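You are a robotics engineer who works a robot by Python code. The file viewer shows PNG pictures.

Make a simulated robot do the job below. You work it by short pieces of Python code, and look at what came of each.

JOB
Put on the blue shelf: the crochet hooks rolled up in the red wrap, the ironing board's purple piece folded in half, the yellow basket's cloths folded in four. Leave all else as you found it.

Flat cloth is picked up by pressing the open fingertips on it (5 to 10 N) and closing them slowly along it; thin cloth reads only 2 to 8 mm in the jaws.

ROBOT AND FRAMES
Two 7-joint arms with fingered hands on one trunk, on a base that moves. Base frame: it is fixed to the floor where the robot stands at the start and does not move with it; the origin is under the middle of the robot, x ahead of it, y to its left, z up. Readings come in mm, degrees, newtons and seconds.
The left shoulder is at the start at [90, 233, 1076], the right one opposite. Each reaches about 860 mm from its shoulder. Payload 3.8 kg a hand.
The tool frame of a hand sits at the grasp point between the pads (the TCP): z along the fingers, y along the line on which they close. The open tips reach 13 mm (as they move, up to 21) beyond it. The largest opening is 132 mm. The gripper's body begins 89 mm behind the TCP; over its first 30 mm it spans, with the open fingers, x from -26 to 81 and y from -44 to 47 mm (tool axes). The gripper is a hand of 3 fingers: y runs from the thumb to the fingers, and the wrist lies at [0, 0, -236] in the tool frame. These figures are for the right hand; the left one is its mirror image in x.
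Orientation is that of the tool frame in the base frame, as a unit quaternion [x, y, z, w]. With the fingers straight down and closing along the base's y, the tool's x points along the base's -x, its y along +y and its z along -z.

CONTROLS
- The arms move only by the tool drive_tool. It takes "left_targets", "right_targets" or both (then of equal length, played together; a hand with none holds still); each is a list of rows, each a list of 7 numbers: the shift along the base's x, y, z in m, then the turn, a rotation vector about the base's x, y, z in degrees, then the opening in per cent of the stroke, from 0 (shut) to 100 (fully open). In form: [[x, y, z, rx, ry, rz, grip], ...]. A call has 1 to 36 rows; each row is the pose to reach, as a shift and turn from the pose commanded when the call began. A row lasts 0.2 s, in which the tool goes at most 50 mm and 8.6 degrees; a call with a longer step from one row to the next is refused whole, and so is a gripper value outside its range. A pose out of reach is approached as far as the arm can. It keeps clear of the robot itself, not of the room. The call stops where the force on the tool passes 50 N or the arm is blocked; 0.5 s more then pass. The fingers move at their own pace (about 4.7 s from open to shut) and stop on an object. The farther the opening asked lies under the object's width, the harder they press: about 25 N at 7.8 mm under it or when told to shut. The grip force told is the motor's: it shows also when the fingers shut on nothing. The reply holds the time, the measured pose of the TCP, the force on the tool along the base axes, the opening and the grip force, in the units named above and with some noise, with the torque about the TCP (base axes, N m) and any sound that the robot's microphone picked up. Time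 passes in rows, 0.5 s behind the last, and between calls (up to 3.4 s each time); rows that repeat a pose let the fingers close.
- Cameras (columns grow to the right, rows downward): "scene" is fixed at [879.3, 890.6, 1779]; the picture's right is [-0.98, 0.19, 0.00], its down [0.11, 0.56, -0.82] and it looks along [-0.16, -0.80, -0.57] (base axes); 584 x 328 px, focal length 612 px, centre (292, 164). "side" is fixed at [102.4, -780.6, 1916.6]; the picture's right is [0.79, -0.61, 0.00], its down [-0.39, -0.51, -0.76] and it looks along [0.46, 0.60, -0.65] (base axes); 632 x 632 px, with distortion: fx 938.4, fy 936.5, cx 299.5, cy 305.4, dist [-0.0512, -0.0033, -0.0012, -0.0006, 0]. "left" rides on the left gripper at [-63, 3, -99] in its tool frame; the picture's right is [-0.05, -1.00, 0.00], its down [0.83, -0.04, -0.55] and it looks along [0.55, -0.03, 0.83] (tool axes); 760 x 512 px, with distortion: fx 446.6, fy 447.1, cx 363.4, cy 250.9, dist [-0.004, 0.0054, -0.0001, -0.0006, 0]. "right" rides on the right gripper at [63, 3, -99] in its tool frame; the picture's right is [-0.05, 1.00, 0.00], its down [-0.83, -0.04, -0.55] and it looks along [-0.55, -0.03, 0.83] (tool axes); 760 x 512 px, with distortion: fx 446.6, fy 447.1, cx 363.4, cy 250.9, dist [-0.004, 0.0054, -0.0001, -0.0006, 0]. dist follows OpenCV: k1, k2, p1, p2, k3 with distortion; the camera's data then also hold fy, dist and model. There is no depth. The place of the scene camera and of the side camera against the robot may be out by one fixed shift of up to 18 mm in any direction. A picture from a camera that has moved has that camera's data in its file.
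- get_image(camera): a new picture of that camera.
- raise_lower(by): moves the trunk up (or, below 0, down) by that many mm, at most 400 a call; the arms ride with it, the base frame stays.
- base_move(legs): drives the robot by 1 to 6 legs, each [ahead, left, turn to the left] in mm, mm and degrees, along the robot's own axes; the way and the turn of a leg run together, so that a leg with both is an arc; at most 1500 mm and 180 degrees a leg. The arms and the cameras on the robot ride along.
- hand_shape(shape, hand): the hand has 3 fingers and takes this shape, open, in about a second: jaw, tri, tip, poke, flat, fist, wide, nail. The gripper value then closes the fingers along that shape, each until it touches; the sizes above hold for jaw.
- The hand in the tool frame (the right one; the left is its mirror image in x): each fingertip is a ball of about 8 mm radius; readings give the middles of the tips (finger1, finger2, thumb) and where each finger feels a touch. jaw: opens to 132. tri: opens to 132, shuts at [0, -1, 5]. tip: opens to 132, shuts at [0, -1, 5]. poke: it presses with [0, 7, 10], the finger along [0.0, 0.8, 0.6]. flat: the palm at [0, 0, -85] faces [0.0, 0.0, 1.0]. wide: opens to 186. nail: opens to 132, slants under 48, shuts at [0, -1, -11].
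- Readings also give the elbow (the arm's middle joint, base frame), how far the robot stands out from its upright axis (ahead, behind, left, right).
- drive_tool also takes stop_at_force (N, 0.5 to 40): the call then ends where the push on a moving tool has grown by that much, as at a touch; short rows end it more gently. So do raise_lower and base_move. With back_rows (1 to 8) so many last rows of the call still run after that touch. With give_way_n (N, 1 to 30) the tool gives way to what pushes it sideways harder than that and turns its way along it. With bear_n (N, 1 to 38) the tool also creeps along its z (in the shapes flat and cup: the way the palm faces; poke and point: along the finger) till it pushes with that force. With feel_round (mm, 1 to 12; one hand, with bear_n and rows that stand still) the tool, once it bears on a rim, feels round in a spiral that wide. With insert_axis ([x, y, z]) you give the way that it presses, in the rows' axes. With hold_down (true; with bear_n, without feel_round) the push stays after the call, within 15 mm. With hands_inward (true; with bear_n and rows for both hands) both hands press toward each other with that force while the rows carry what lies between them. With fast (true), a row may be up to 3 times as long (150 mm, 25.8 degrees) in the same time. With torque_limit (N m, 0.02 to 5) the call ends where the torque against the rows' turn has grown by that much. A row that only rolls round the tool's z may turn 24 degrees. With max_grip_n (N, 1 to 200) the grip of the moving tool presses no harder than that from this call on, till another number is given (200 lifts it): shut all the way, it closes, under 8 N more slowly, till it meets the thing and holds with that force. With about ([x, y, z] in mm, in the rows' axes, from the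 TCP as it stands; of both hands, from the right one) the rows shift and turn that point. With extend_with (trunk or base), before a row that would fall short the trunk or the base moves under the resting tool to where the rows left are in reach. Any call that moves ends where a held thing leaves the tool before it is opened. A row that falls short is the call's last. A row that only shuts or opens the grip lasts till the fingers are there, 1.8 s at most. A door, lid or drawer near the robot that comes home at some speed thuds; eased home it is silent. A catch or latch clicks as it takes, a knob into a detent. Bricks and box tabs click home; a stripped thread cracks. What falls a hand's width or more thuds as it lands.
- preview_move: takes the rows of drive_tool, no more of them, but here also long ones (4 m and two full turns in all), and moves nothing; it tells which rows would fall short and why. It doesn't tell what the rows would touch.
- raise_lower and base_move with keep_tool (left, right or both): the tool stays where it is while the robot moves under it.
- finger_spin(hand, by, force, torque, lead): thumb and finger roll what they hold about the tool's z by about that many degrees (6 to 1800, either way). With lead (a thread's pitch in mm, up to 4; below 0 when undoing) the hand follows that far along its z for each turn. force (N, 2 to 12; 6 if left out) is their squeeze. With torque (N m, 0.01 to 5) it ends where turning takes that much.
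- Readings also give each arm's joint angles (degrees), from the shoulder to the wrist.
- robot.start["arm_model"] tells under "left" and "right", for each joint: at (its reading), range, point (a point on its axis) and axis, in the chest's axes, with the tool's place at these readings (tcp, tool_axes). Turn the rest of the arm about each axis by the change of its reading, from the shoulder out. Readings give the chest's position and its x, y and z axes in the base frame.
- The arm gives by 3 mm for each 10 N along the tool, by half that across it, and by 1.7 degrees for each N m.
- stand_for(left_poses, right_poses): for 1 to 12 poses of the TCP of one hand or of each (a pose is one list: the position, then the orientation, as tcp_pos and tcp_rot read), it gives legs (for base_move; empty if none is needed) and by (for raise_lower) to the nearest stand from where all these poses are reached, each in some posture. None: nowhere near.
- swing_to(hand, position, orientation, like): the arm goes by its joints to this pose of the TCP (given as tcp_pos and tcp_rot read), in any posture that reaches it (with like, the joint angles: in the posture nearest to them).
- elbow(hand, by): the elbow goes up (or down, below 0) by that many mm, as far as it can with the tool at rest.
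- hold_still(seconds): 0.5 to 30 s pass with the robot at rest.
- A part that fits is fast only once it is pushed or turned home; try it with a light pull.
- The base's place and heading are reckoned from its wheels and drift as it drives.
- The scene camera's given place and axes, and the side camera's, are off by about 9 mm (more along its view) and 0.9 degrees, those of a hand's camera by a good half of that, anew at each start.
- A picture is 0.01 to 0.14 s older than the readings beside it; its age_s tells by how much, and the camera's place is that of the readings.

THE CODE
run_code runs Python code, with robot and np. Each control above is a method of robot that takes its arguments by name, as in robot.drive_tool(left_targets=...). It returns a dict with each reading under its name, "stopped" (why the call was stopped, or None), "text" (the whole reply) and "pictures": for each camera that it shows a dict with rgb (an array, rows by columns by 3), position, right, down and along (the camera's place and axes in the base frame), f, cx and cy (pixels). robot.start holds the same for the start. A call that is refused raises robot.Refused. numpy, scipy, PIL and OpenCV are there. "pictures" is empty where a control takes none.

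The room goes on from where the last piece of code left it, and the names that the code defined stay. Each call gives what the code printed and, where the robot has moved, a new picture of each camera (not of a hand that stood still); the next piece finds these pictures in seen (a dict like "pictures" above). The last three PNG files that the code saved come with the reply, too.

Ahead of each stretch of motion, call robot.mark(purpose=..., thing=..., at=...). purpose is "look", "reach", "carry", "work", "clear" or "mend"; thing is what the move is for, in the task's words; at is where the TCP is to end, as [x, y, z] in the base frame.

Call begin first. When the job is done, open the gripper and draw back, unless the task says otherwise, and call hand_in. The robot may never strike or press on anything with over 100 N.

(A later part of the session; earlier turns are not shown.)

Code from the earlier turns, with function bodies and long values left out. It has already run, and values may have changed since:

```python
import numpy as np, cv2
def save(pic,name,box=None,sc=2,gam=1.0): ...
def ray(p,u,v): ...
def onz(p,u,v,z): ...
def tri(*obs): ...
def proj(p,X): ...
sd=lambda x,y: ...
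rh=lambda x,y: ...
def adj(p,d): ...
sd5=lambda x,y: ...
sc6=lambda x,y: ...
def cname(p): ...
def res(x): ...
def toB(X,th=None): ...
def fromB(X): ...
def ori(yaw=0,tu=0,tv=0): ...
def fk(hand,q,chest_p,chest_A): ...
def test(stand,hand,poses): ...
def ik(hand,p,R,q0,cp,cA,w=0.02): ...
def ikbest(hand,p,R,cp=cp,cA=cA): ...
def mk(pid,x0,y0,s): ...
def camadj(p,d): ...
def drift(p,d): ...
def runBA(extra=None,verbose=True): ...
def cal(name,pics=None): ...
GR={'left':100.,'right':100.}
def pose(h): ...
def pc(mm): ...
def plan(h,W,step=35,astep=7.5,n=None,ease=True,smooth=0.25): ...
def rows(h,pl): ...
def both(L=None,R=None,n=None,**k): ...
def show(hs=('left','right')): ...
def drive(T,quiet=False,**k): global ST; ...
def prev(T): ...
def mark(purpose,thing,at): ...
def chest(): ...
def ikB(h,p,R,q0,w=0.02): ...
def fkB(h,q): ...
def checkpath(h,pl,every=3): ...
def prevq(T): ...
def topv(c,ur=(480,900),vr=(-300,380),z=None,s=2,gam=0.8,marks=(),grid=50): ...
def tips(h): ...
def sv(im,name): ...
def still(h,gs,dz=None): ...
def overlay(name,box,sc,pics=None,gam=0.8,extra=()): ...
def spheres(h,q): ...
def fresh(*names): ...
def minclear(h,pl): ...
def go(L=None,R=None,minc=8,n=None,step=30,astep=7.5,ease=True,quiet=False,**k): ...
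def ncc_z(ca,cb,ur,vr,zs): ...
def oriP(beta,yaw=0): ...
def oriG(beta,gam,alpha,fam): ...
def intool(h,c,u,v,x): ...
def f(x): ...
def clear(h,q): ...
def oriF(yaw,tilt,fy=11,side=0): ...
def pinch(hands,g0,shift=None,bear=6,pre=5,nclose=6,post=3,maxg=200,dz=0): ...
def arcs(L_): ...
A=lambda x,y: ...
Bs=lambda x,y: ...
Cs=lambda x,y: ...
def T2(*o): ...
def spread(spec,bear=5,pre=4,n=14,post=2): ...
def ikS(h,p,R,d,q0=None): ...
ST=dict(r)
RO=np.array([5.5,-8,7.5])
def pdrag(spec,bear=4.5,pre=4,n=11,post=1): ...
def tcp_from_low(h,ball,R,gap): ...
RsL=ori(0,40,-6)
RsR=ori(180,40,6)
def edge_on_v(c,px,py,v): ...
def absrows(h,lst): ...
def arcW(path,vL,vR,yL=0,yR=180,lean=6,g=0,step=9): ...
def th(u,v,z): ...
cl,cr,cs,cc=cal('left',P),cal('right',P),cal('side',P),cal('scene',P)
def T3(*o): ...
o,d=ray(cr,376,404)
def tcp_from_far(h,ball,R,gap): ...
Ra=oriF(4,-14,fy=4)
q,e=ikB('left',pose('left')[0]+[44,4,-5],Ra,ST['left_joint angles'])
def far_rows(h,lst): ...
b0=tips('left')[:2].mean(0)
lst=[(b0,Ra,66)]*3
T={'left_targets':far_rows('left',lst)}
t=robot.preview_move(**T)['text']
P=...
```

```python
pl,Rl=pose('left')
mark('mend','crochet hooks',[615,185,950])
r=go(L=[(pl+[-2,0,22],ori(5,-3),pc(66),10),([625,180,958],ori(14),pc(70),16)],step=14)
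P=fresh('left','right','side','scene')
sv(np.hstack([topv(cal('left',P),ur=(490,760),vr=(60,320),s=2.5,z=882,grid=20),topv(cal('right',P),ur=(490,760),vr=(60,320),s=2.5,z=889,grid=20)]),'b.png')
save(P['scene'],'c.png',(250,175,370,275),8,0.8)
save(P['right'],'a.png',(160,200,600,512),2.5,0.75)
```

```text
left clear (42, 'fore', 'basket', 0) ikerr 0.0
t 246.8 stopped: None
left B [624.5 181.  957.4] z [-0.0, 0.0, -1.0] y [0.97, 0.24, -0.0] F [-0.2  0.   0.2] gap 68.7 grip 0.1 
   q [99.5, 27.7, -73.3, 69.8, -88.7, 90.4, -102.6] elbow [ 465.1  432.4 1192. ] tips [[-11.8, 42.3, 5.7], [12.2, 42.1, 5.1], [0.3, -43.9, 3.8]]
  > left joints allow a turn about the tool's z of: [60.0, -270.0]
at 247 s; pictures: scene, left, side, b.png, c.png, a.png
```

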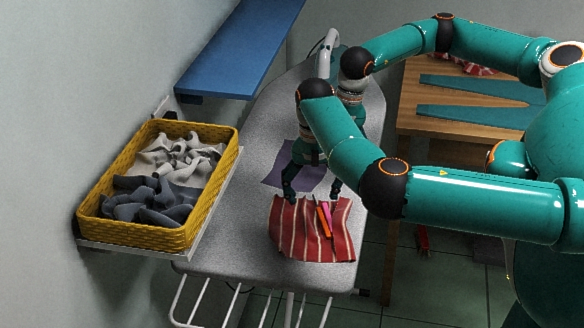

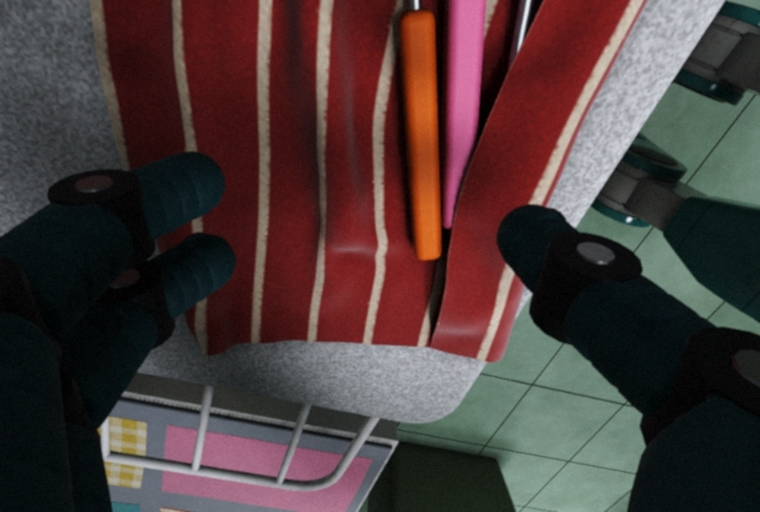

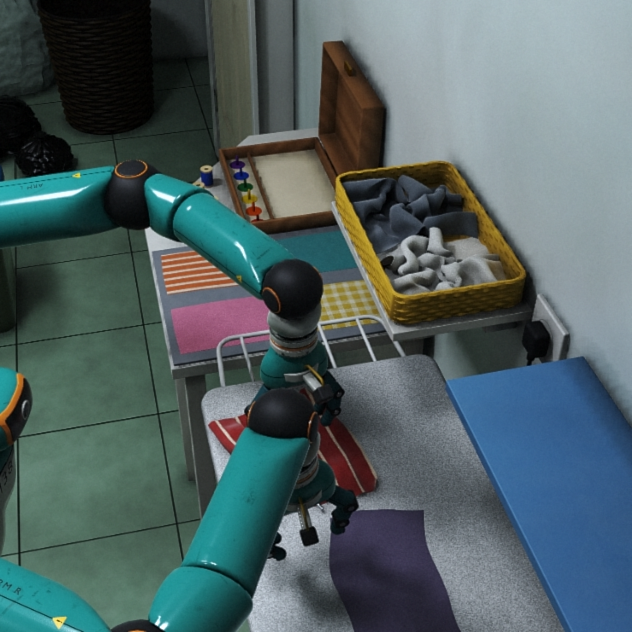

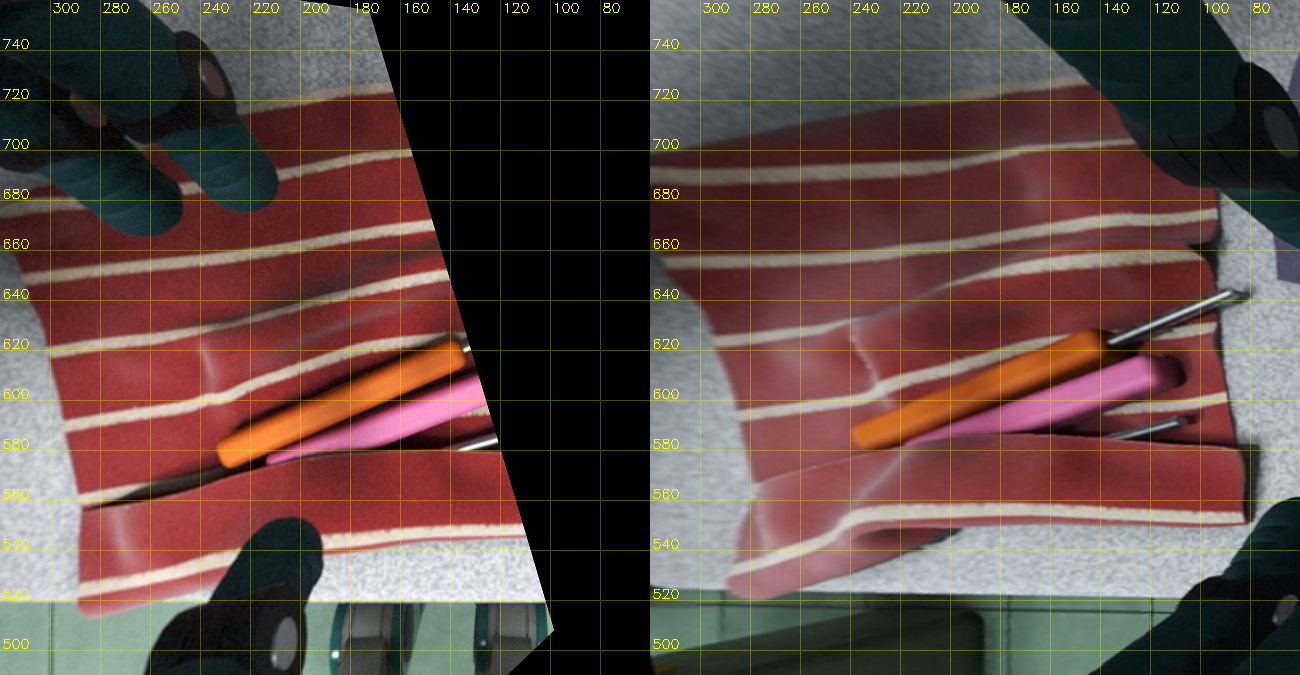

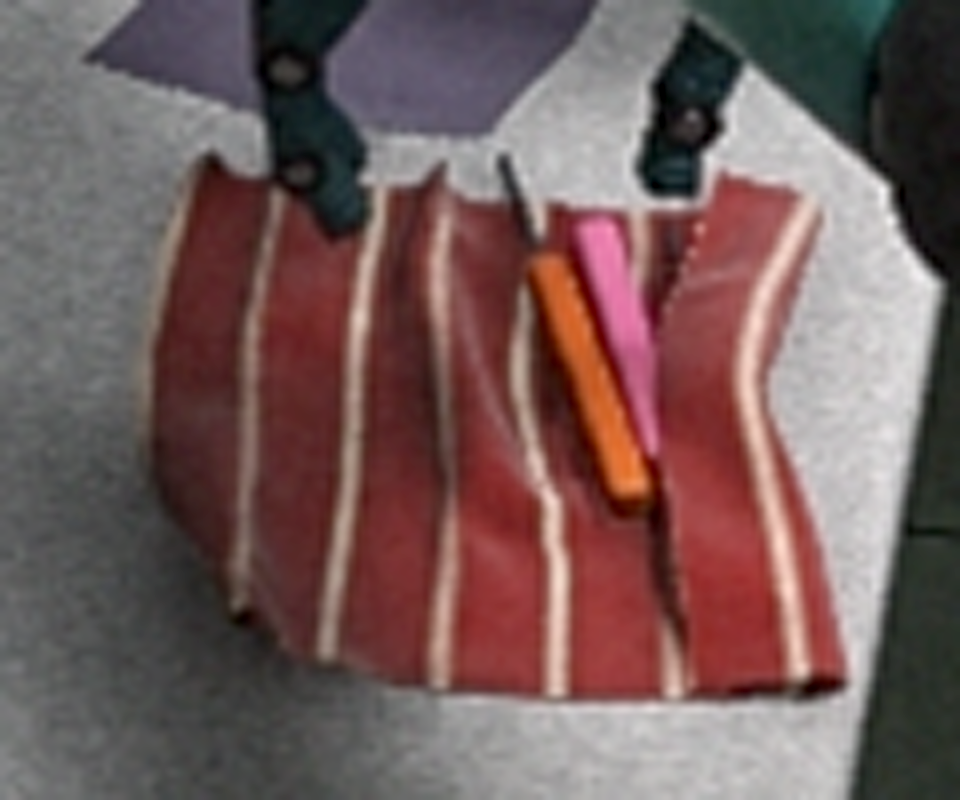

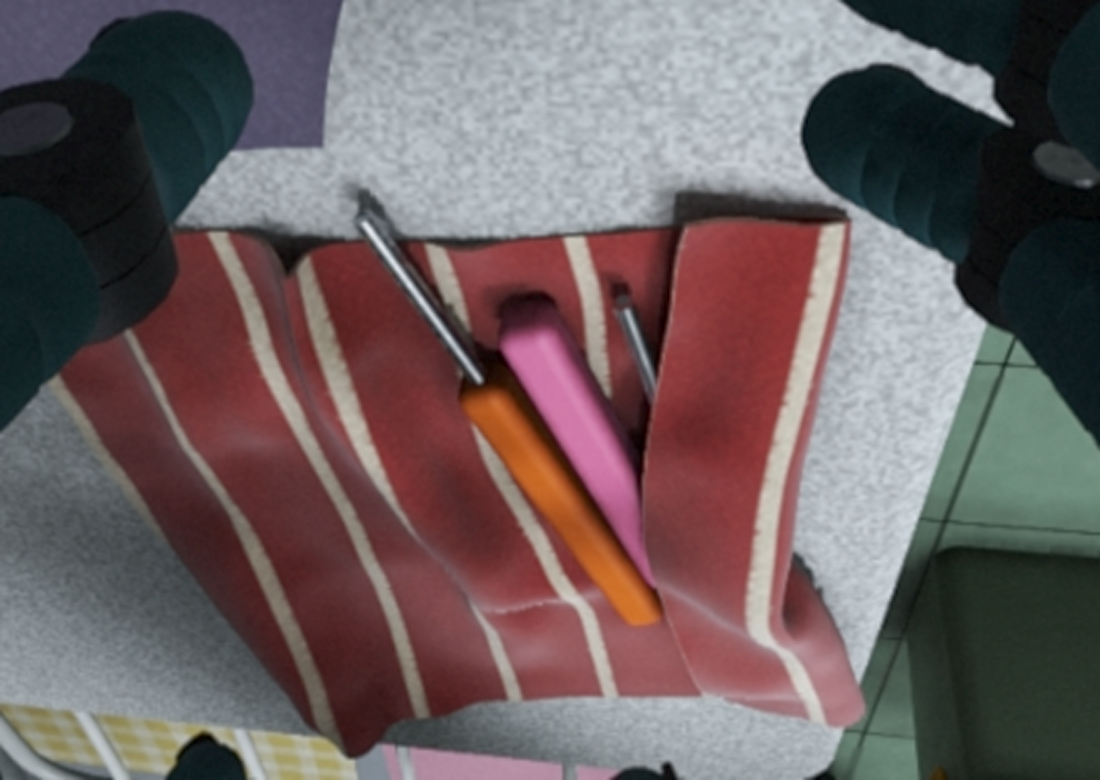

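```python
R1=ori(22);R2=ori(16);R3=ori(10)
def fp(u,v,z,R,g=86): return tcp_from_far('left',[u,v,z],R,g)
mark('mend','crochet hooks',fp(600,166,888.3,R3))
r=go(L=[(fp(630,166,912,R1,84),R1,pc(84),12),(fp(628,166,889.5,R1),R1,pc(86),8),(fp(616,166,888.6,R2),R2,pc(86),5),(fp(603,166,888.3,R3),R3,pc(86),5)],step=10,astep=4)
P=fresh('left','right','side','scene')
sv(np.hstack([topv(cal('left',P),ur=(490,760),vr=(60,320),s=2.5,z=886,grid=20,marks=tips('left')),topv(cal('right',P),ur=(490,760),vr=(60,320),s=2.5,z=889,grid=20)]),'b.png')
save(P['right'],'a.png',(160,200,600,512),2.5,0.75)
```

```text
left clear (91, 'fing', 'bshelf', 0) ikerr 0.0
t 250.4 stopped: None
left B [553.5 157.  892.6] z [0.0, -0.0, -1.0] y [0.98, 0.18, 0.0] F [-0.1 -0.2  0.1] gap 85.0 grip 0.1 
   q [94.0, 27.6, -77.1, 86.1, -93.9, 84.3, -91.4] elbow [ 464.2  442.9 1158.9] tips [[-11.7, 50.3, 5.1], [11.6, 50.6, 5.1], [-0.1, -51.9, 3.9]]
  > left joints allow a turn about the tool's z of: [80.0, -270.0]
at 250 s; pictures: scene, left, side, b.png, a.png
```

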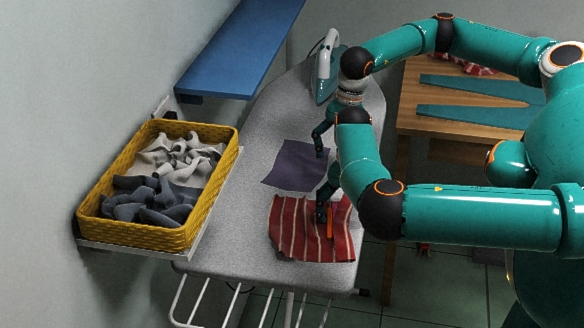

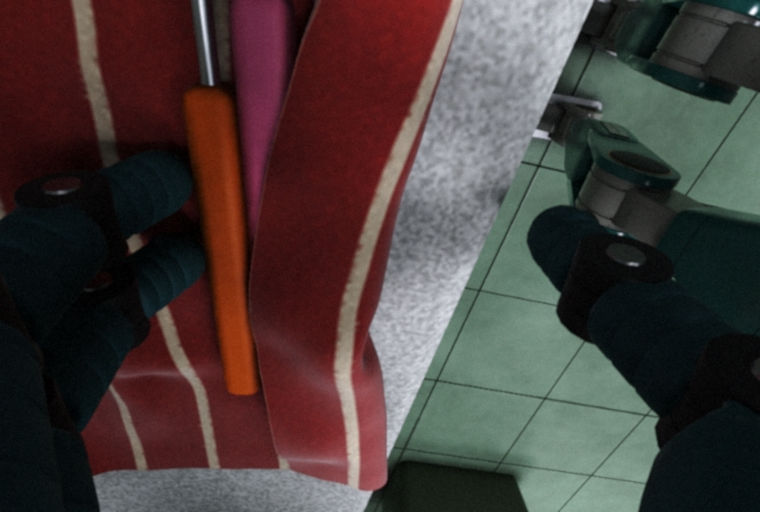

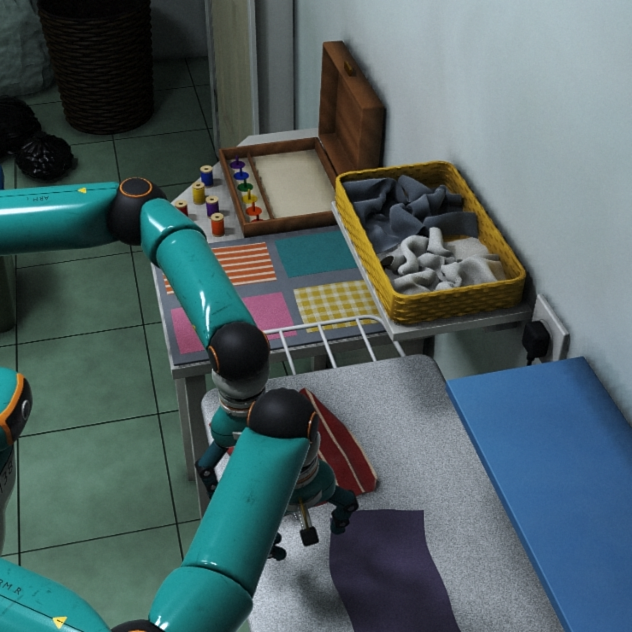

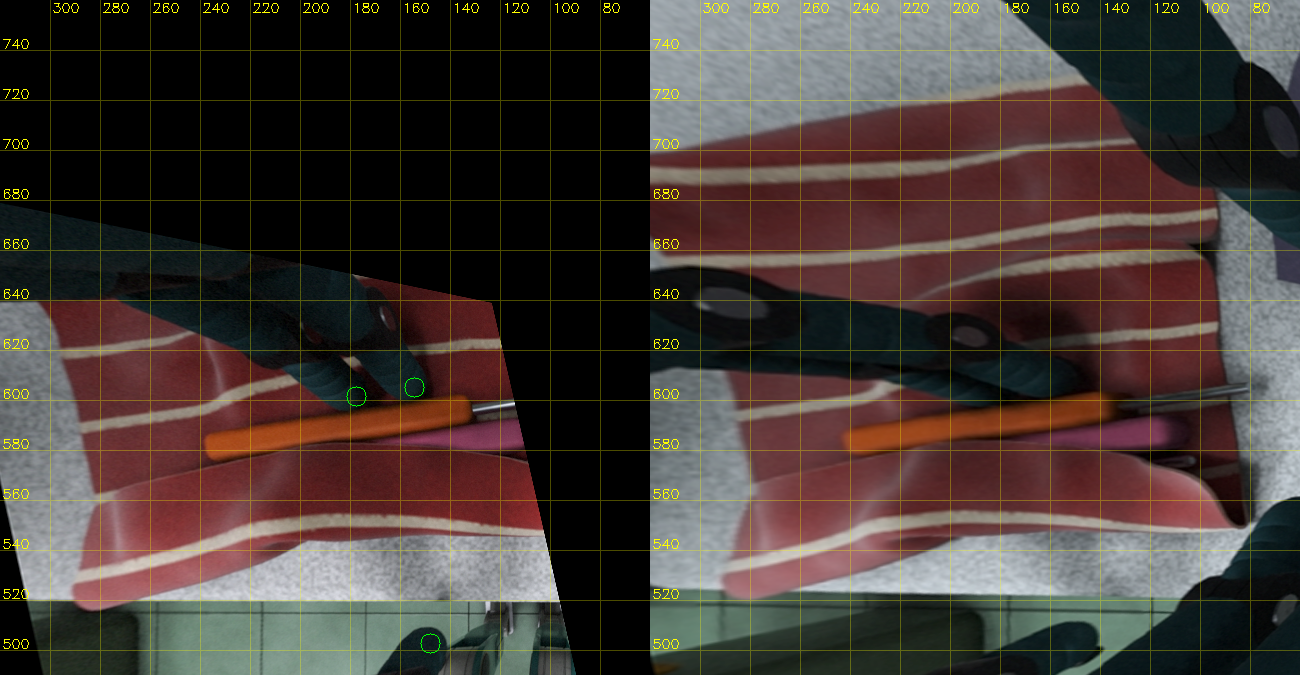

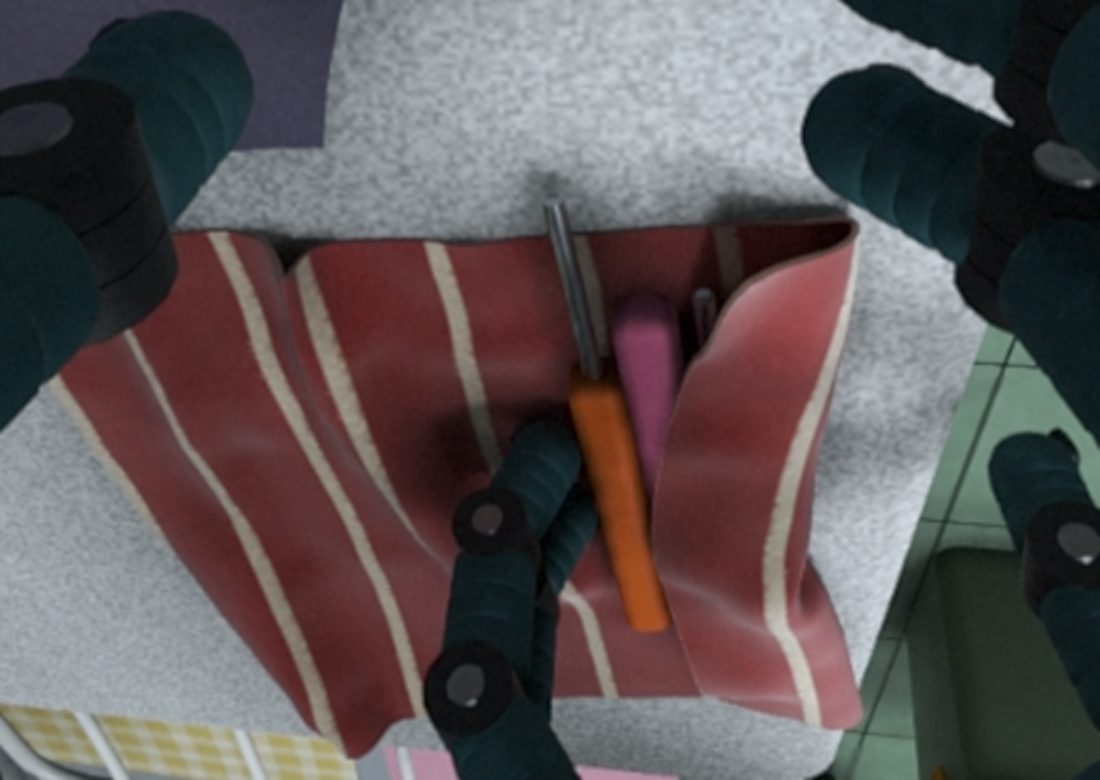

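```python
R3=ori(8.5)
mark('mend','crochet hooks',fp(588,188,898,R3))
r=go(L=[(fp(604,163,897,R3),R3,pc(86),6),(fp(597,159,905,R3),R3,pc(86),7),(fp(593,157,901,R3),R3,pc(86),5)],step=7,quiet=True)
r=pdrag({'left':([-4.6,30.6,0],0,GR['left'],GR['left'])},bear=2,pre=4,n=6,post=0)
P=fresh('left','right','side','scene')
sv(np.hstack([topv(cal('left',P),ur=(490,760),vr=(60,320),s=2.5,z=886,grid=20,marks=tips('left')),topv(cal('right',P),ur=(490,760),vr=(60,320),s=2.5,z=889,grid=20)]),'b.png')
save(P['right'],'a.png',(160,200,600,512),2.5,0.75)
```

```text
t 254.2 stopped: None
left B [538.3 179.6 899.1] z [-0.01, 0.0, -1.0] y [0.99, 0.15, -0.01] F [-0.3 -0.1  0.2] gap 85.2 grip 0.1 
   q [93.4, 31.9, -76.8, 92.6, -93.1, 85.2, -91.1] elbow [ 462.7  466.3 1163.1] tips [[-11.4, 51.0, 5.0], [11.6, 50.6, 5.1], [-0.1, -51.9, 3.9]]
  > left joints allow a turn about the tool's z of: [80.0, -260.0]
at 254 s; pictures: scene, left, side, b.png, a.png
```

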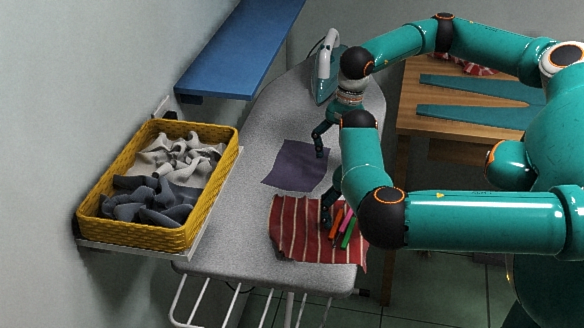

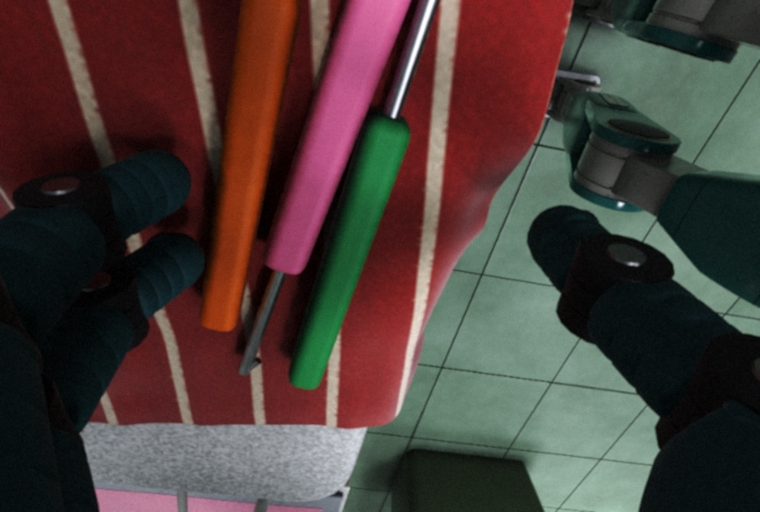

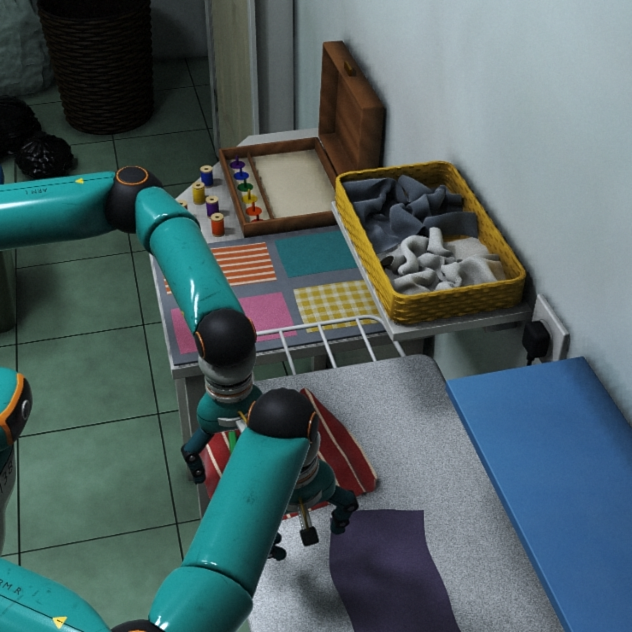

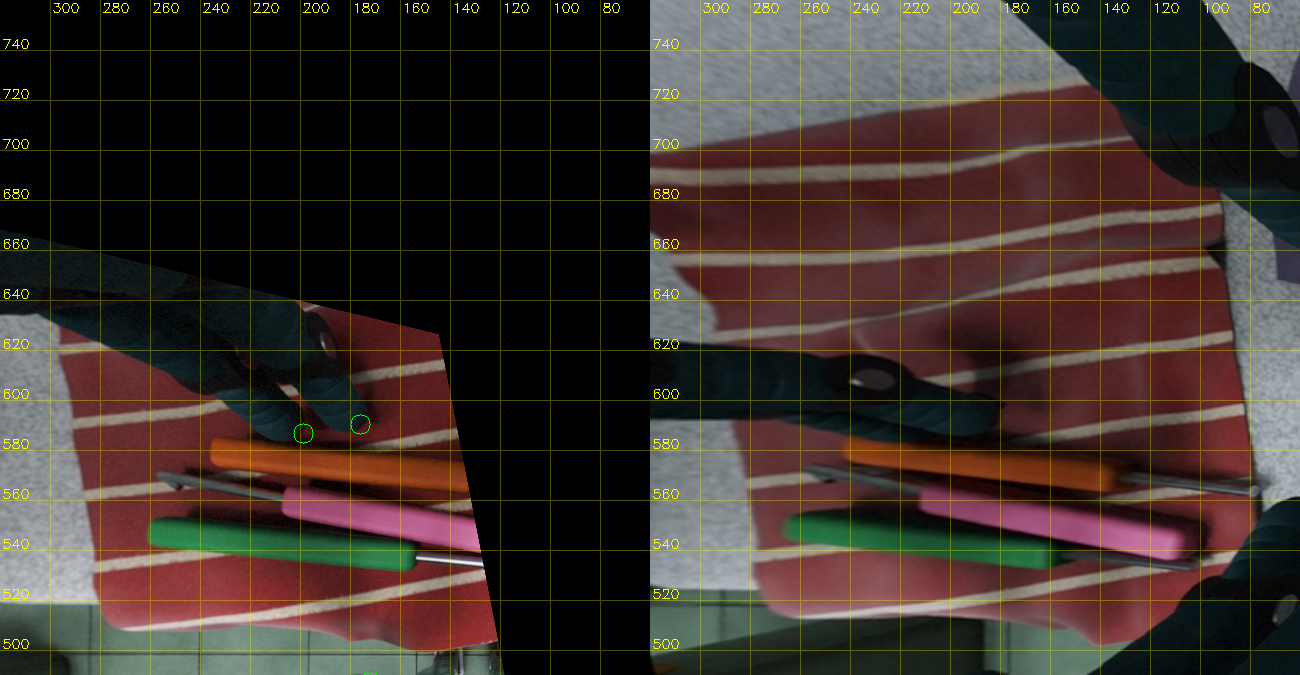

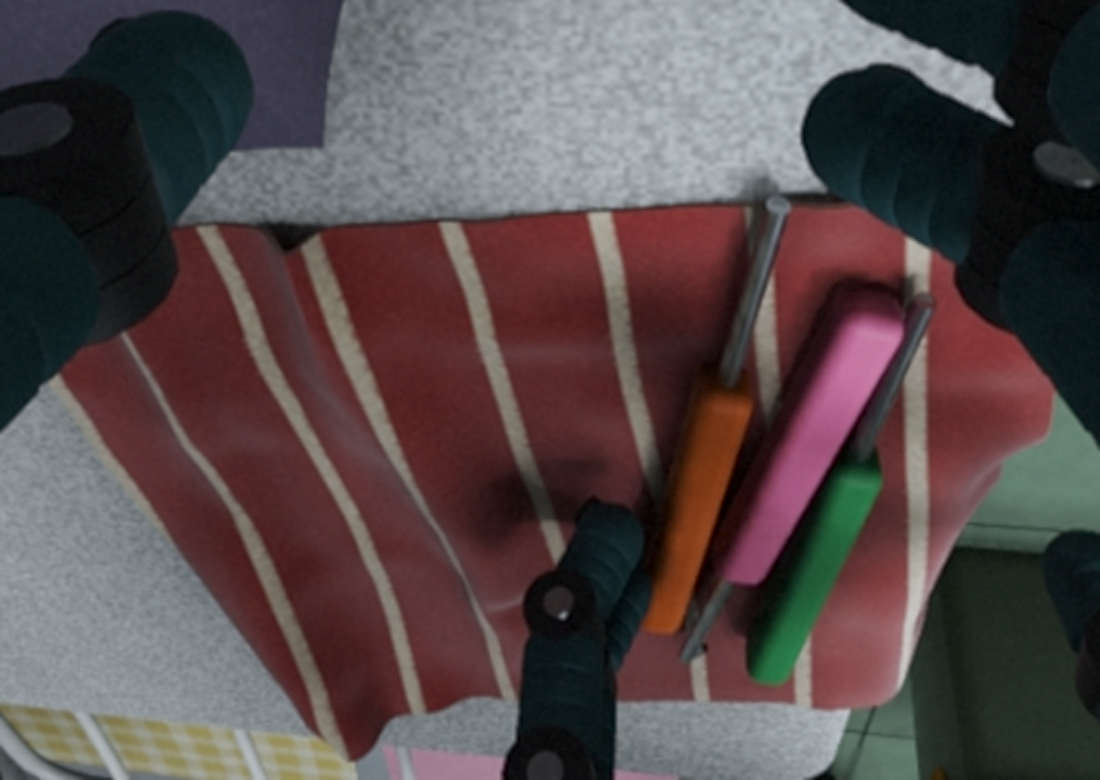

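```python
mark('mend','crochet hooks',[557,184,893])
pl,_=pose('left')
r=go(L=[(pl+[5,1,15],ori(4),pc(78),8),([556.5,184,912],ori(-6),pc(62),6),([557,184,892.6],ori(-6),pc(60),7)],step=8,astep=4,quiet=True)
show(['left'])
P=fresh('left')
sv(topv(cal('left',P),ur=(490,660),vr=(100,300),s=4,z=887,grid=20,marks=tips('left')),'b.png')
```

```text
t 256.4 stopped: None
left B [556.9 184.5 892.2] z [0.01, 0.0, -1.0] y [0.99, -0.11, 0.0] F [-0.5 -0.1  0.3] gap 60.1 grip 0.1 
   q [93.1, 31.7, -77.4, 89.3, -93.9, 84.2, -108.7] elbow [ 462.5  466.4 1161.2] tips [[-11.7, 37.0, 5.9], [12.4, 38.4, 5.5], [0.3, -38.8, 3.4]]
  > left joints allow a turn about the tool's z of: [60.0, -280.0]
at 256 s; pictures: scene, left, side, b.png
```

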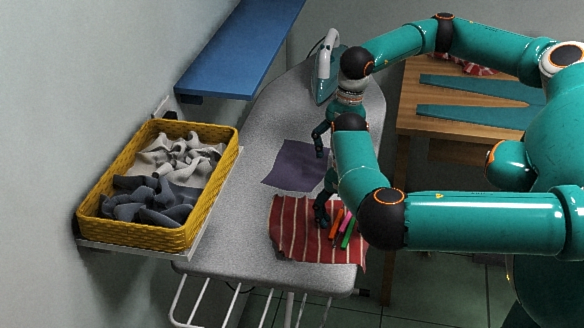

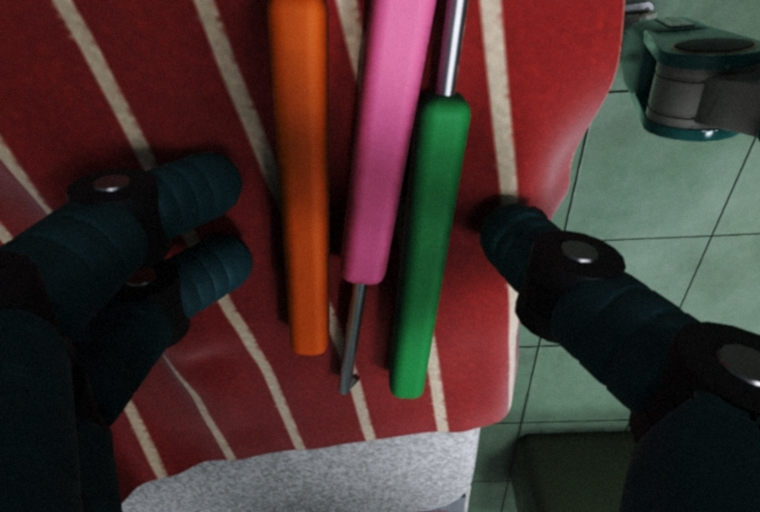

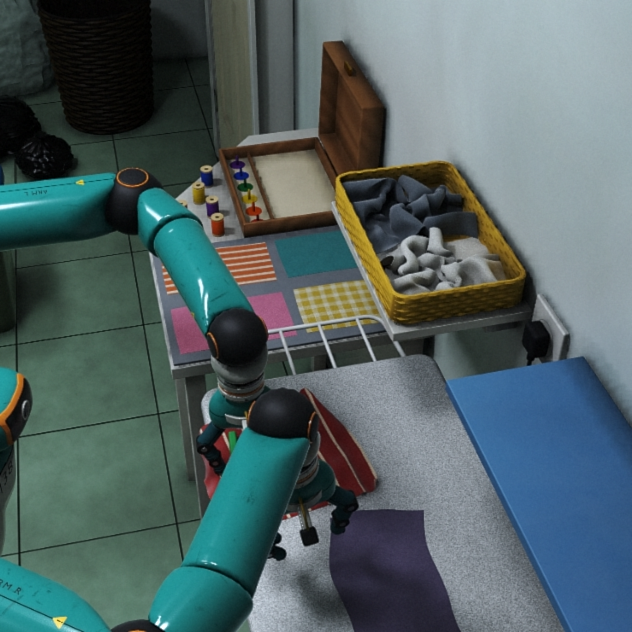

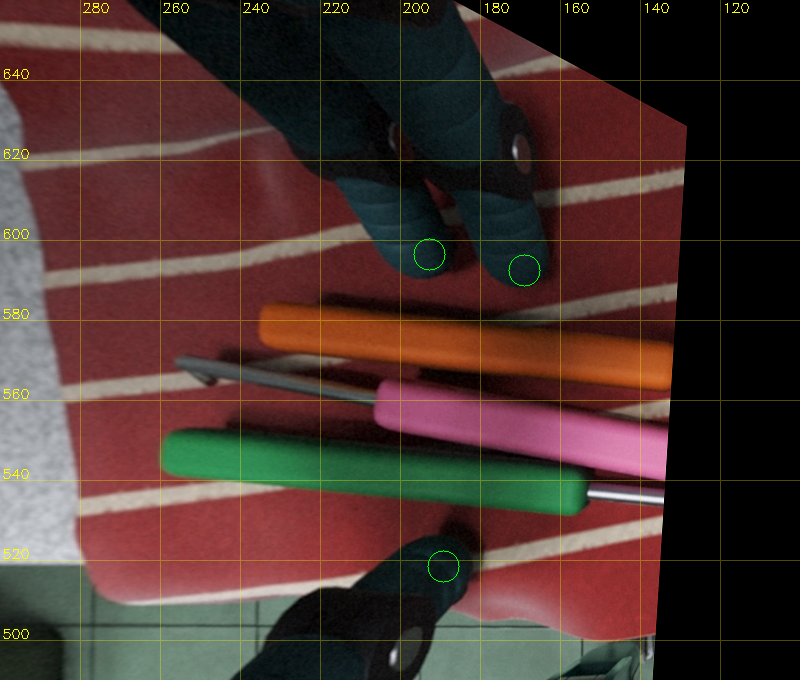

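```python
r=drive(still('left',[pc(31)]),max_grip_n=8)
mark('mend','crochet hooks',[563,200,893])
r=go(L=[([563,200,892.6],ori(9),None)],step=5,astep=3)
P=fresh('left','right','side','scene')
sv(np.hstack([topv(cal('left',P),ur=(490,760),vr=(60,320),s=2.5,z=884,grid=20,marks=tips('left')),topv(cal('right',P),ur=(490,760),vr=(60,320),s=2.5,z=889,grid=20)]),'b.png')
```

```text
t 258.0 stopped: None
left B [556.9 184.5 892.4] z [0.01, 0.0, -1.0] y [0.99, -0.11, 0.01] F [-0.3 -0.1 -0.2] gap 34.0 grip 8.0 
   q [93.1, 31.8, -77.4, 89.4, -93.9, 84.2, -108.7] elbow [ 462.5  466.4 1161.2] tips [[-12.0, 24.0, 4.5], [12.1, 24.9, 4.3], [0.4, -25.3, 3.6]]
  > left_mean force: [-0.26, 0.12, -0.03]
  > left_touch: [[-10.7, 17.4, 4.2], [12.4, 19.5, 4.5], [0.3, -17.9, 3.3]]
  > right_mean force: [-0.04, 0.25, -0.02]
  > left joints allow a turn about the tool's z of: [60.0, -280.0]
left clear (157, 'palm', 'bshelf', 6) ikerr 0.0
t 259.7 stopped: None
left B [562.7 199.3 892.5] z [-0.01, -0.01, -1.0] y [0.99, 0.15, -0.01] F [-0.3 -0.3  0.3] gap 33.7 grip 8.0 
   q [92.1, 33.9, -76.6, 89.5, -93.4, 84.2, -95.9] elbow [ 460.   479.4 1159.1] tips [[-12.0, 24.0, 4.5], [12.1, 24.9, 4.3], [0.4, -25.3, 3.6]]
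  > left_touch: [[-11.3, 18.2, 4.8], [11.7, 19.4, 5.5], [0.3, -17.8, 4.2]]
  > left joints allow a turn about the tool's z of: [70.0, -270.0]
at 260 s; pictures: scene, left, side, b.png
```

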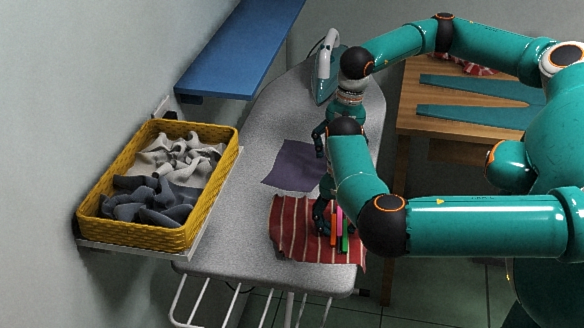

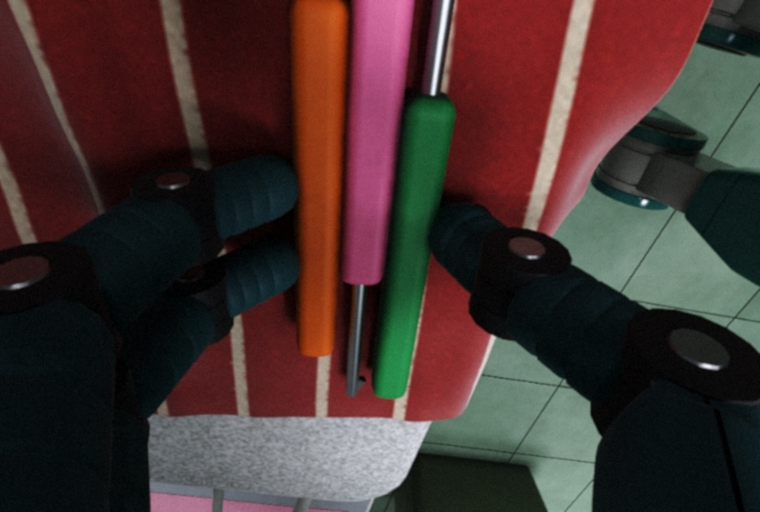

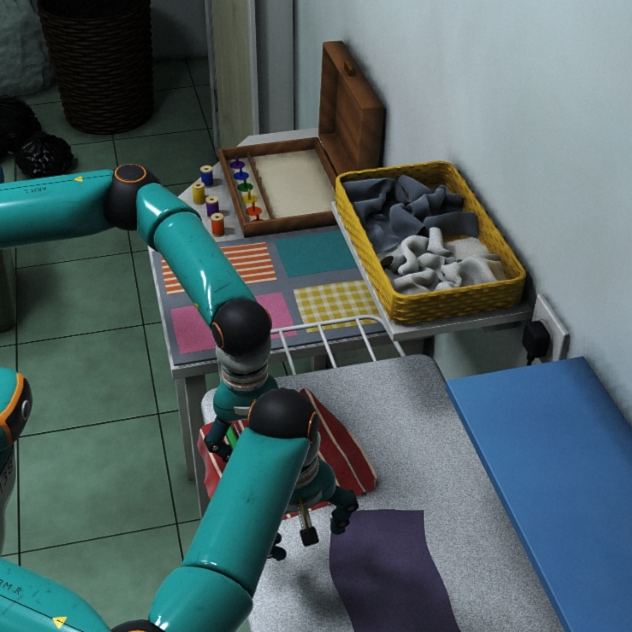

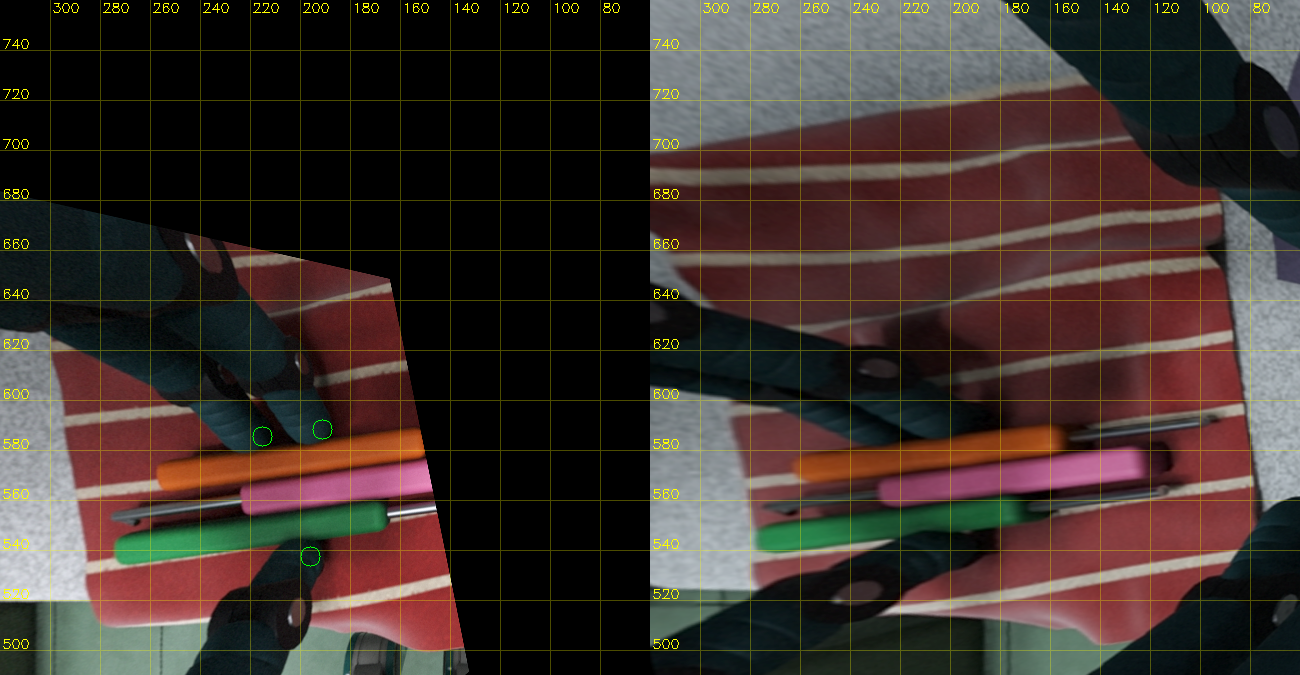

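```python
th_=np.radians(9);e2=np.array([-np.sin(th_),np.cos(th_),0]);O=np.array([562.7,199.3,0])
pL=O+60*e2;pR=O-82*e2+RO*[1,1,0]
mark('mend','red wrap',pL+[0,0,890])
r=go(L=[(O+[0,0,893.5],ori(9),pc(46),1),(O+[0,0,912],ori(9),pc(54),8),(pL+[0,0,913],ori(9),pc(54),14),(pL+[0,0,896],ori(9),pc(54),8)],
     R=[([598,10,948],ori(181,7,5),pc(60),2),([590,45,930],ori(187,1,2),pc(56),12),(pR+[0,0,921],ori(189),pc(56),14),(pR+[0,0,904],ori(189),pc(56),8)],step=12,max_grip_n=200)
P=fresh('left','right')
sv(np.hstack([topv(cal('left',P),ur=(490,760),vr=(60,320),s=2.5,z=884,grid=20,marks=tips('left')),topv(cal('right',P),ur=(490,760),vr=(60,320),s=2.5,z=891,grid=20,marks=tips('right'))]),'b.png')
```

```text
left clear (153, 'palm', 'bshelf', 3) ikerr 0.0
right clear (156, 'palm', 'blue', 0) ikerr 0.0
t 263.1 stopped: None
left B [554.  259.1 896.5] z [0.0, 0.0, -1.0] y [0.99, 0.15, 0.0] F [-0.3  0.2  0. ] gap 53.5 grip 0.0 
   q [89.7, 43.9, -76.1, 99.0, -93.6, 84.3, -96.6] elbow [ 446.2  535.4 1165.1] tips [[-11.7, 34.2, 4.1], [11.7, 34.4, 5.4], [0.2, -36.3, 4.2]]
right B [581.7 110.9 903.7] z [0.01, 0.0, -1.0] y [-0.99, -0.15, -0.01] F [-0.3  0.1  0. ] gap 56.7 grip 0.1 
   q [85.0, 40.2, -66.9, 91.8, -98.1, 91.0, 58.4] elbow [ 438.  -151.9 1138. ] tips [[11.7, 36.1, 4.6], [-12.1, 36.2, 5.7], [-0.7, -37.5, 3.1]]
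  > left joints allow a turn about the tool's z of: [70.0, -270.0]
  > right joints allow a turn about the tool's z of: [110.0, -230.0]
at 263 s; pictures: scene, right, left, side, b.png
```

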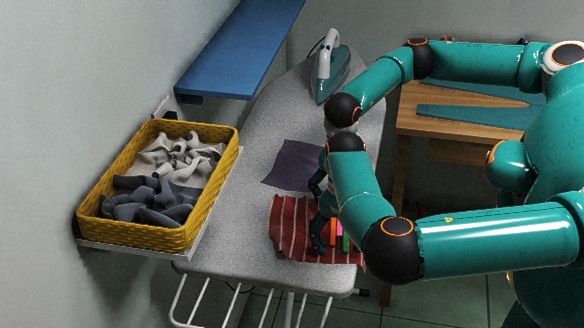

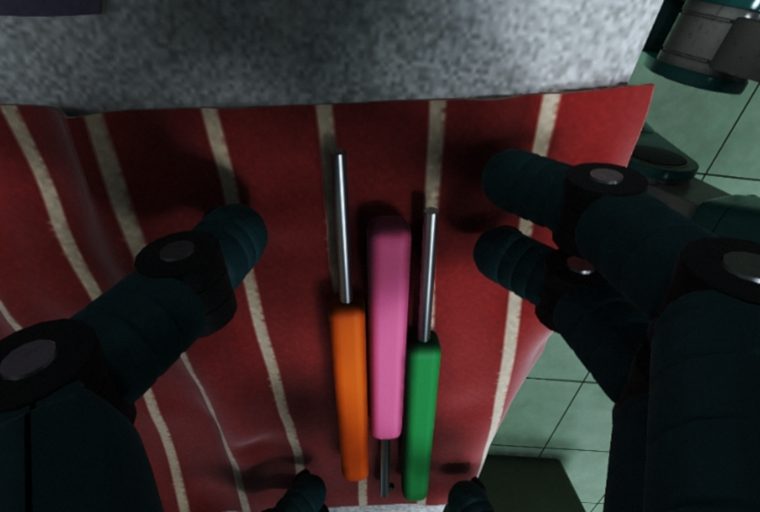

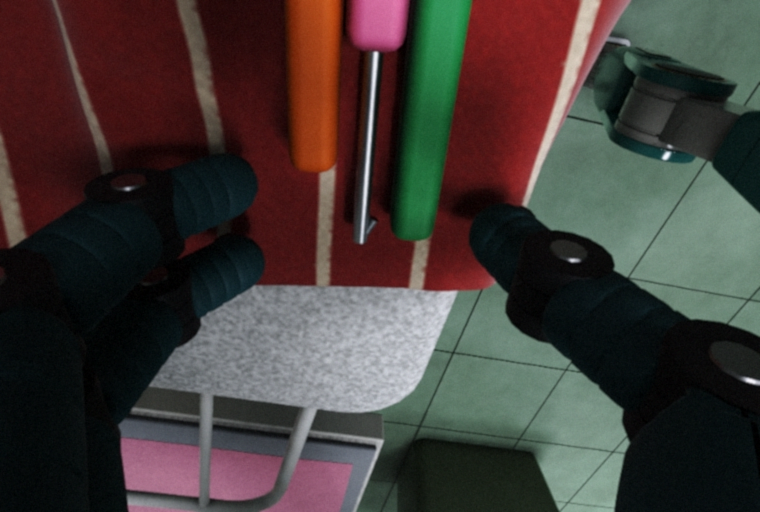

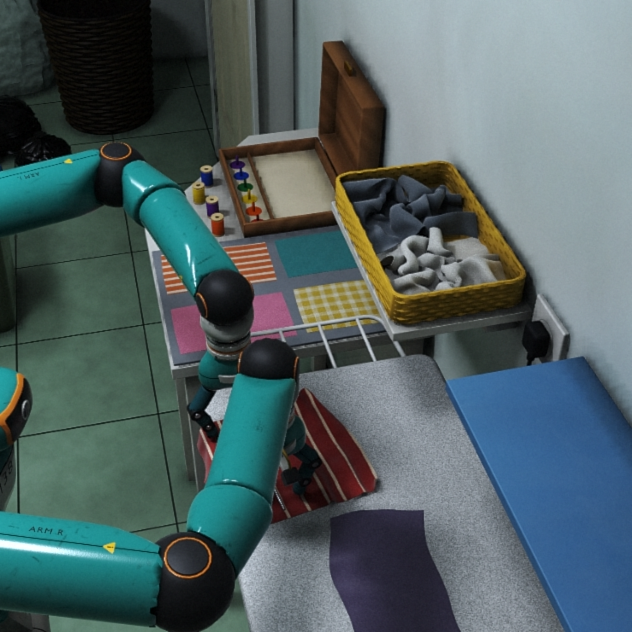

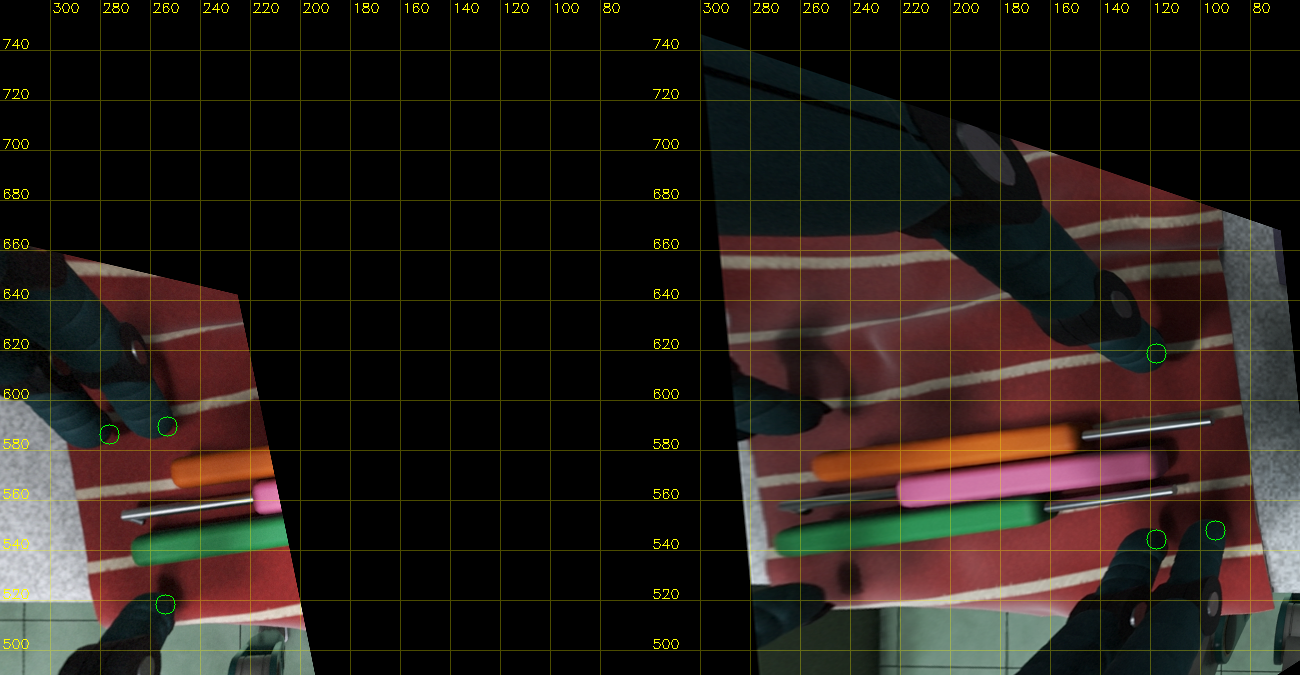

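```python
mark('mend','red wrap',[567,266,890])
r=pdrag({'left':([13,7,0],-9,GR['left'],GR['left']),'right':([-9.2,5.2,0],-9,GR['right'],GR['right'])},bear=4,pre=4,n=6,post=0)
P=fresh('left','right')
sv(np.hstack([topv(cal('left',P),ur=(470,740),vr=(60,320),s=2.5,z=881,grid=20,marks=tips('left')),topv(cal('right',P),ur=(470,740),vr=(60,320),s=2.5,z=888,grid=20,marks=tips('right'))]),'b.png')
mark('reach','red wrap',[508,269,878])
pl,Rl=pose('left');pr,Rr=pose('right')
vL,vR=266,128
WL=[(pl+[0,0,24],Rl,pc(62),14),(tcp_from_low('left',[472,vL,892],ori(0,24,-4),76),ori(0,24,-4),pc(76)),(tcp_from_low('left',[474,vL,846],RsL,81),RsL,pc(81),16)]
WR=[(pr+[0,0,24],Rr,pc(64),14),(tcp_from_low('right',np.array([472,vR,892])+RO,ori(180,24,4),76),ori(180,24,4),pc(76)),(tcp_from_low('right',np.array([474,vR,846])+RO,RsR,81),RsR,pc(81),16)]
r=go(L=WL,R=WR,step=20,astep=6)
P=fresh('left','right','side','scene')
save(P['side'],'c.png',(150,370,420,550),4,0.8)
```

```text
t 265.6 stopped: None
left B [565.7 265.2 890.2] z [0.0, -0.0, -1.0] y [1.0, 0.0, 0.0] F [-0.8 -1.   2.8] gap 53.8 grip 0.0 
   q [89.1, 44.0, -76.3, 96.5, -93.8, 83.4, -107.9] elbow [ 445.4  537.5 1162. ] tips [[-11.8, 34.9, 5.2], [11.7, 34.4, 5.4], [0.2, -36.3, 4.2]]
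right B [572.5 115.  897.4] z [-0.0, -0.0, -1.0] y [-1.0, 0.0, 0.0] F [ 1.2 -1.1  5.6] gap 55.3 grip 0.0 
   q [84.1, 39.7, -66.8, 93.0, -98.7, 91.2, 68.6] elbow [ 437.5 -150.9 1132.1] tips [[11.7, 36.1, 4.6], [-12.3, 35.2, 5.0], [-0.7, -37.5, 3.1]]
  > left joints allow a turn about the tool's z of: [60.0, -280.0]
  > right joints allow a turn about the tool's z of: [100.0, -240.0]
left clear (150, 'palm', 'bshelf', 1) ikerr 0.0
right clear (164, 'palm', 'bshelf', 1) ikerr 0.0
t 268.1 stopped: None
left B [509.4 269.1 880.6] z [0.64, -0.09, -0.76] y [0.77, 0.03, 0.64] F [-2.7  1.4  1.1] gap 80.1 grip 0.1 
   q [80.5, 48.9, -88.5, 137.1, -153.0, 88.9, -67.9] elbow [ 423.3  575.7 1122.9] tips [[-11.9, 47.8, 4.9], [11.7, 48.1, 5.9], [-0.1, -48.4, 3.9]]
right B [513.8 118.8 887.2] z [0.65, 0.1, -0.75] y [-0.76, 0.03, -0.65] F [-0.3  0.5  0.1] gap 80.3 grip 0.1 
   q [73.5, 46.2, -79.2, 135.4, -154.1, 91.6, 103.7] elbow [ 404.8 -200.4 1088. ] tips [[11.1, 48.4, 6.1], [-12.3, 48.8, 5.0], [-0.5, -48.3, 4.0]]
  > left joints allow a turn about the tool's z of: [170.0, -270.0]
  > right joints allow a turn about the tool's z of: [90.0, -350.0]
at 268 s; pictures: scene, right, left, side, b.png, c.png
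```

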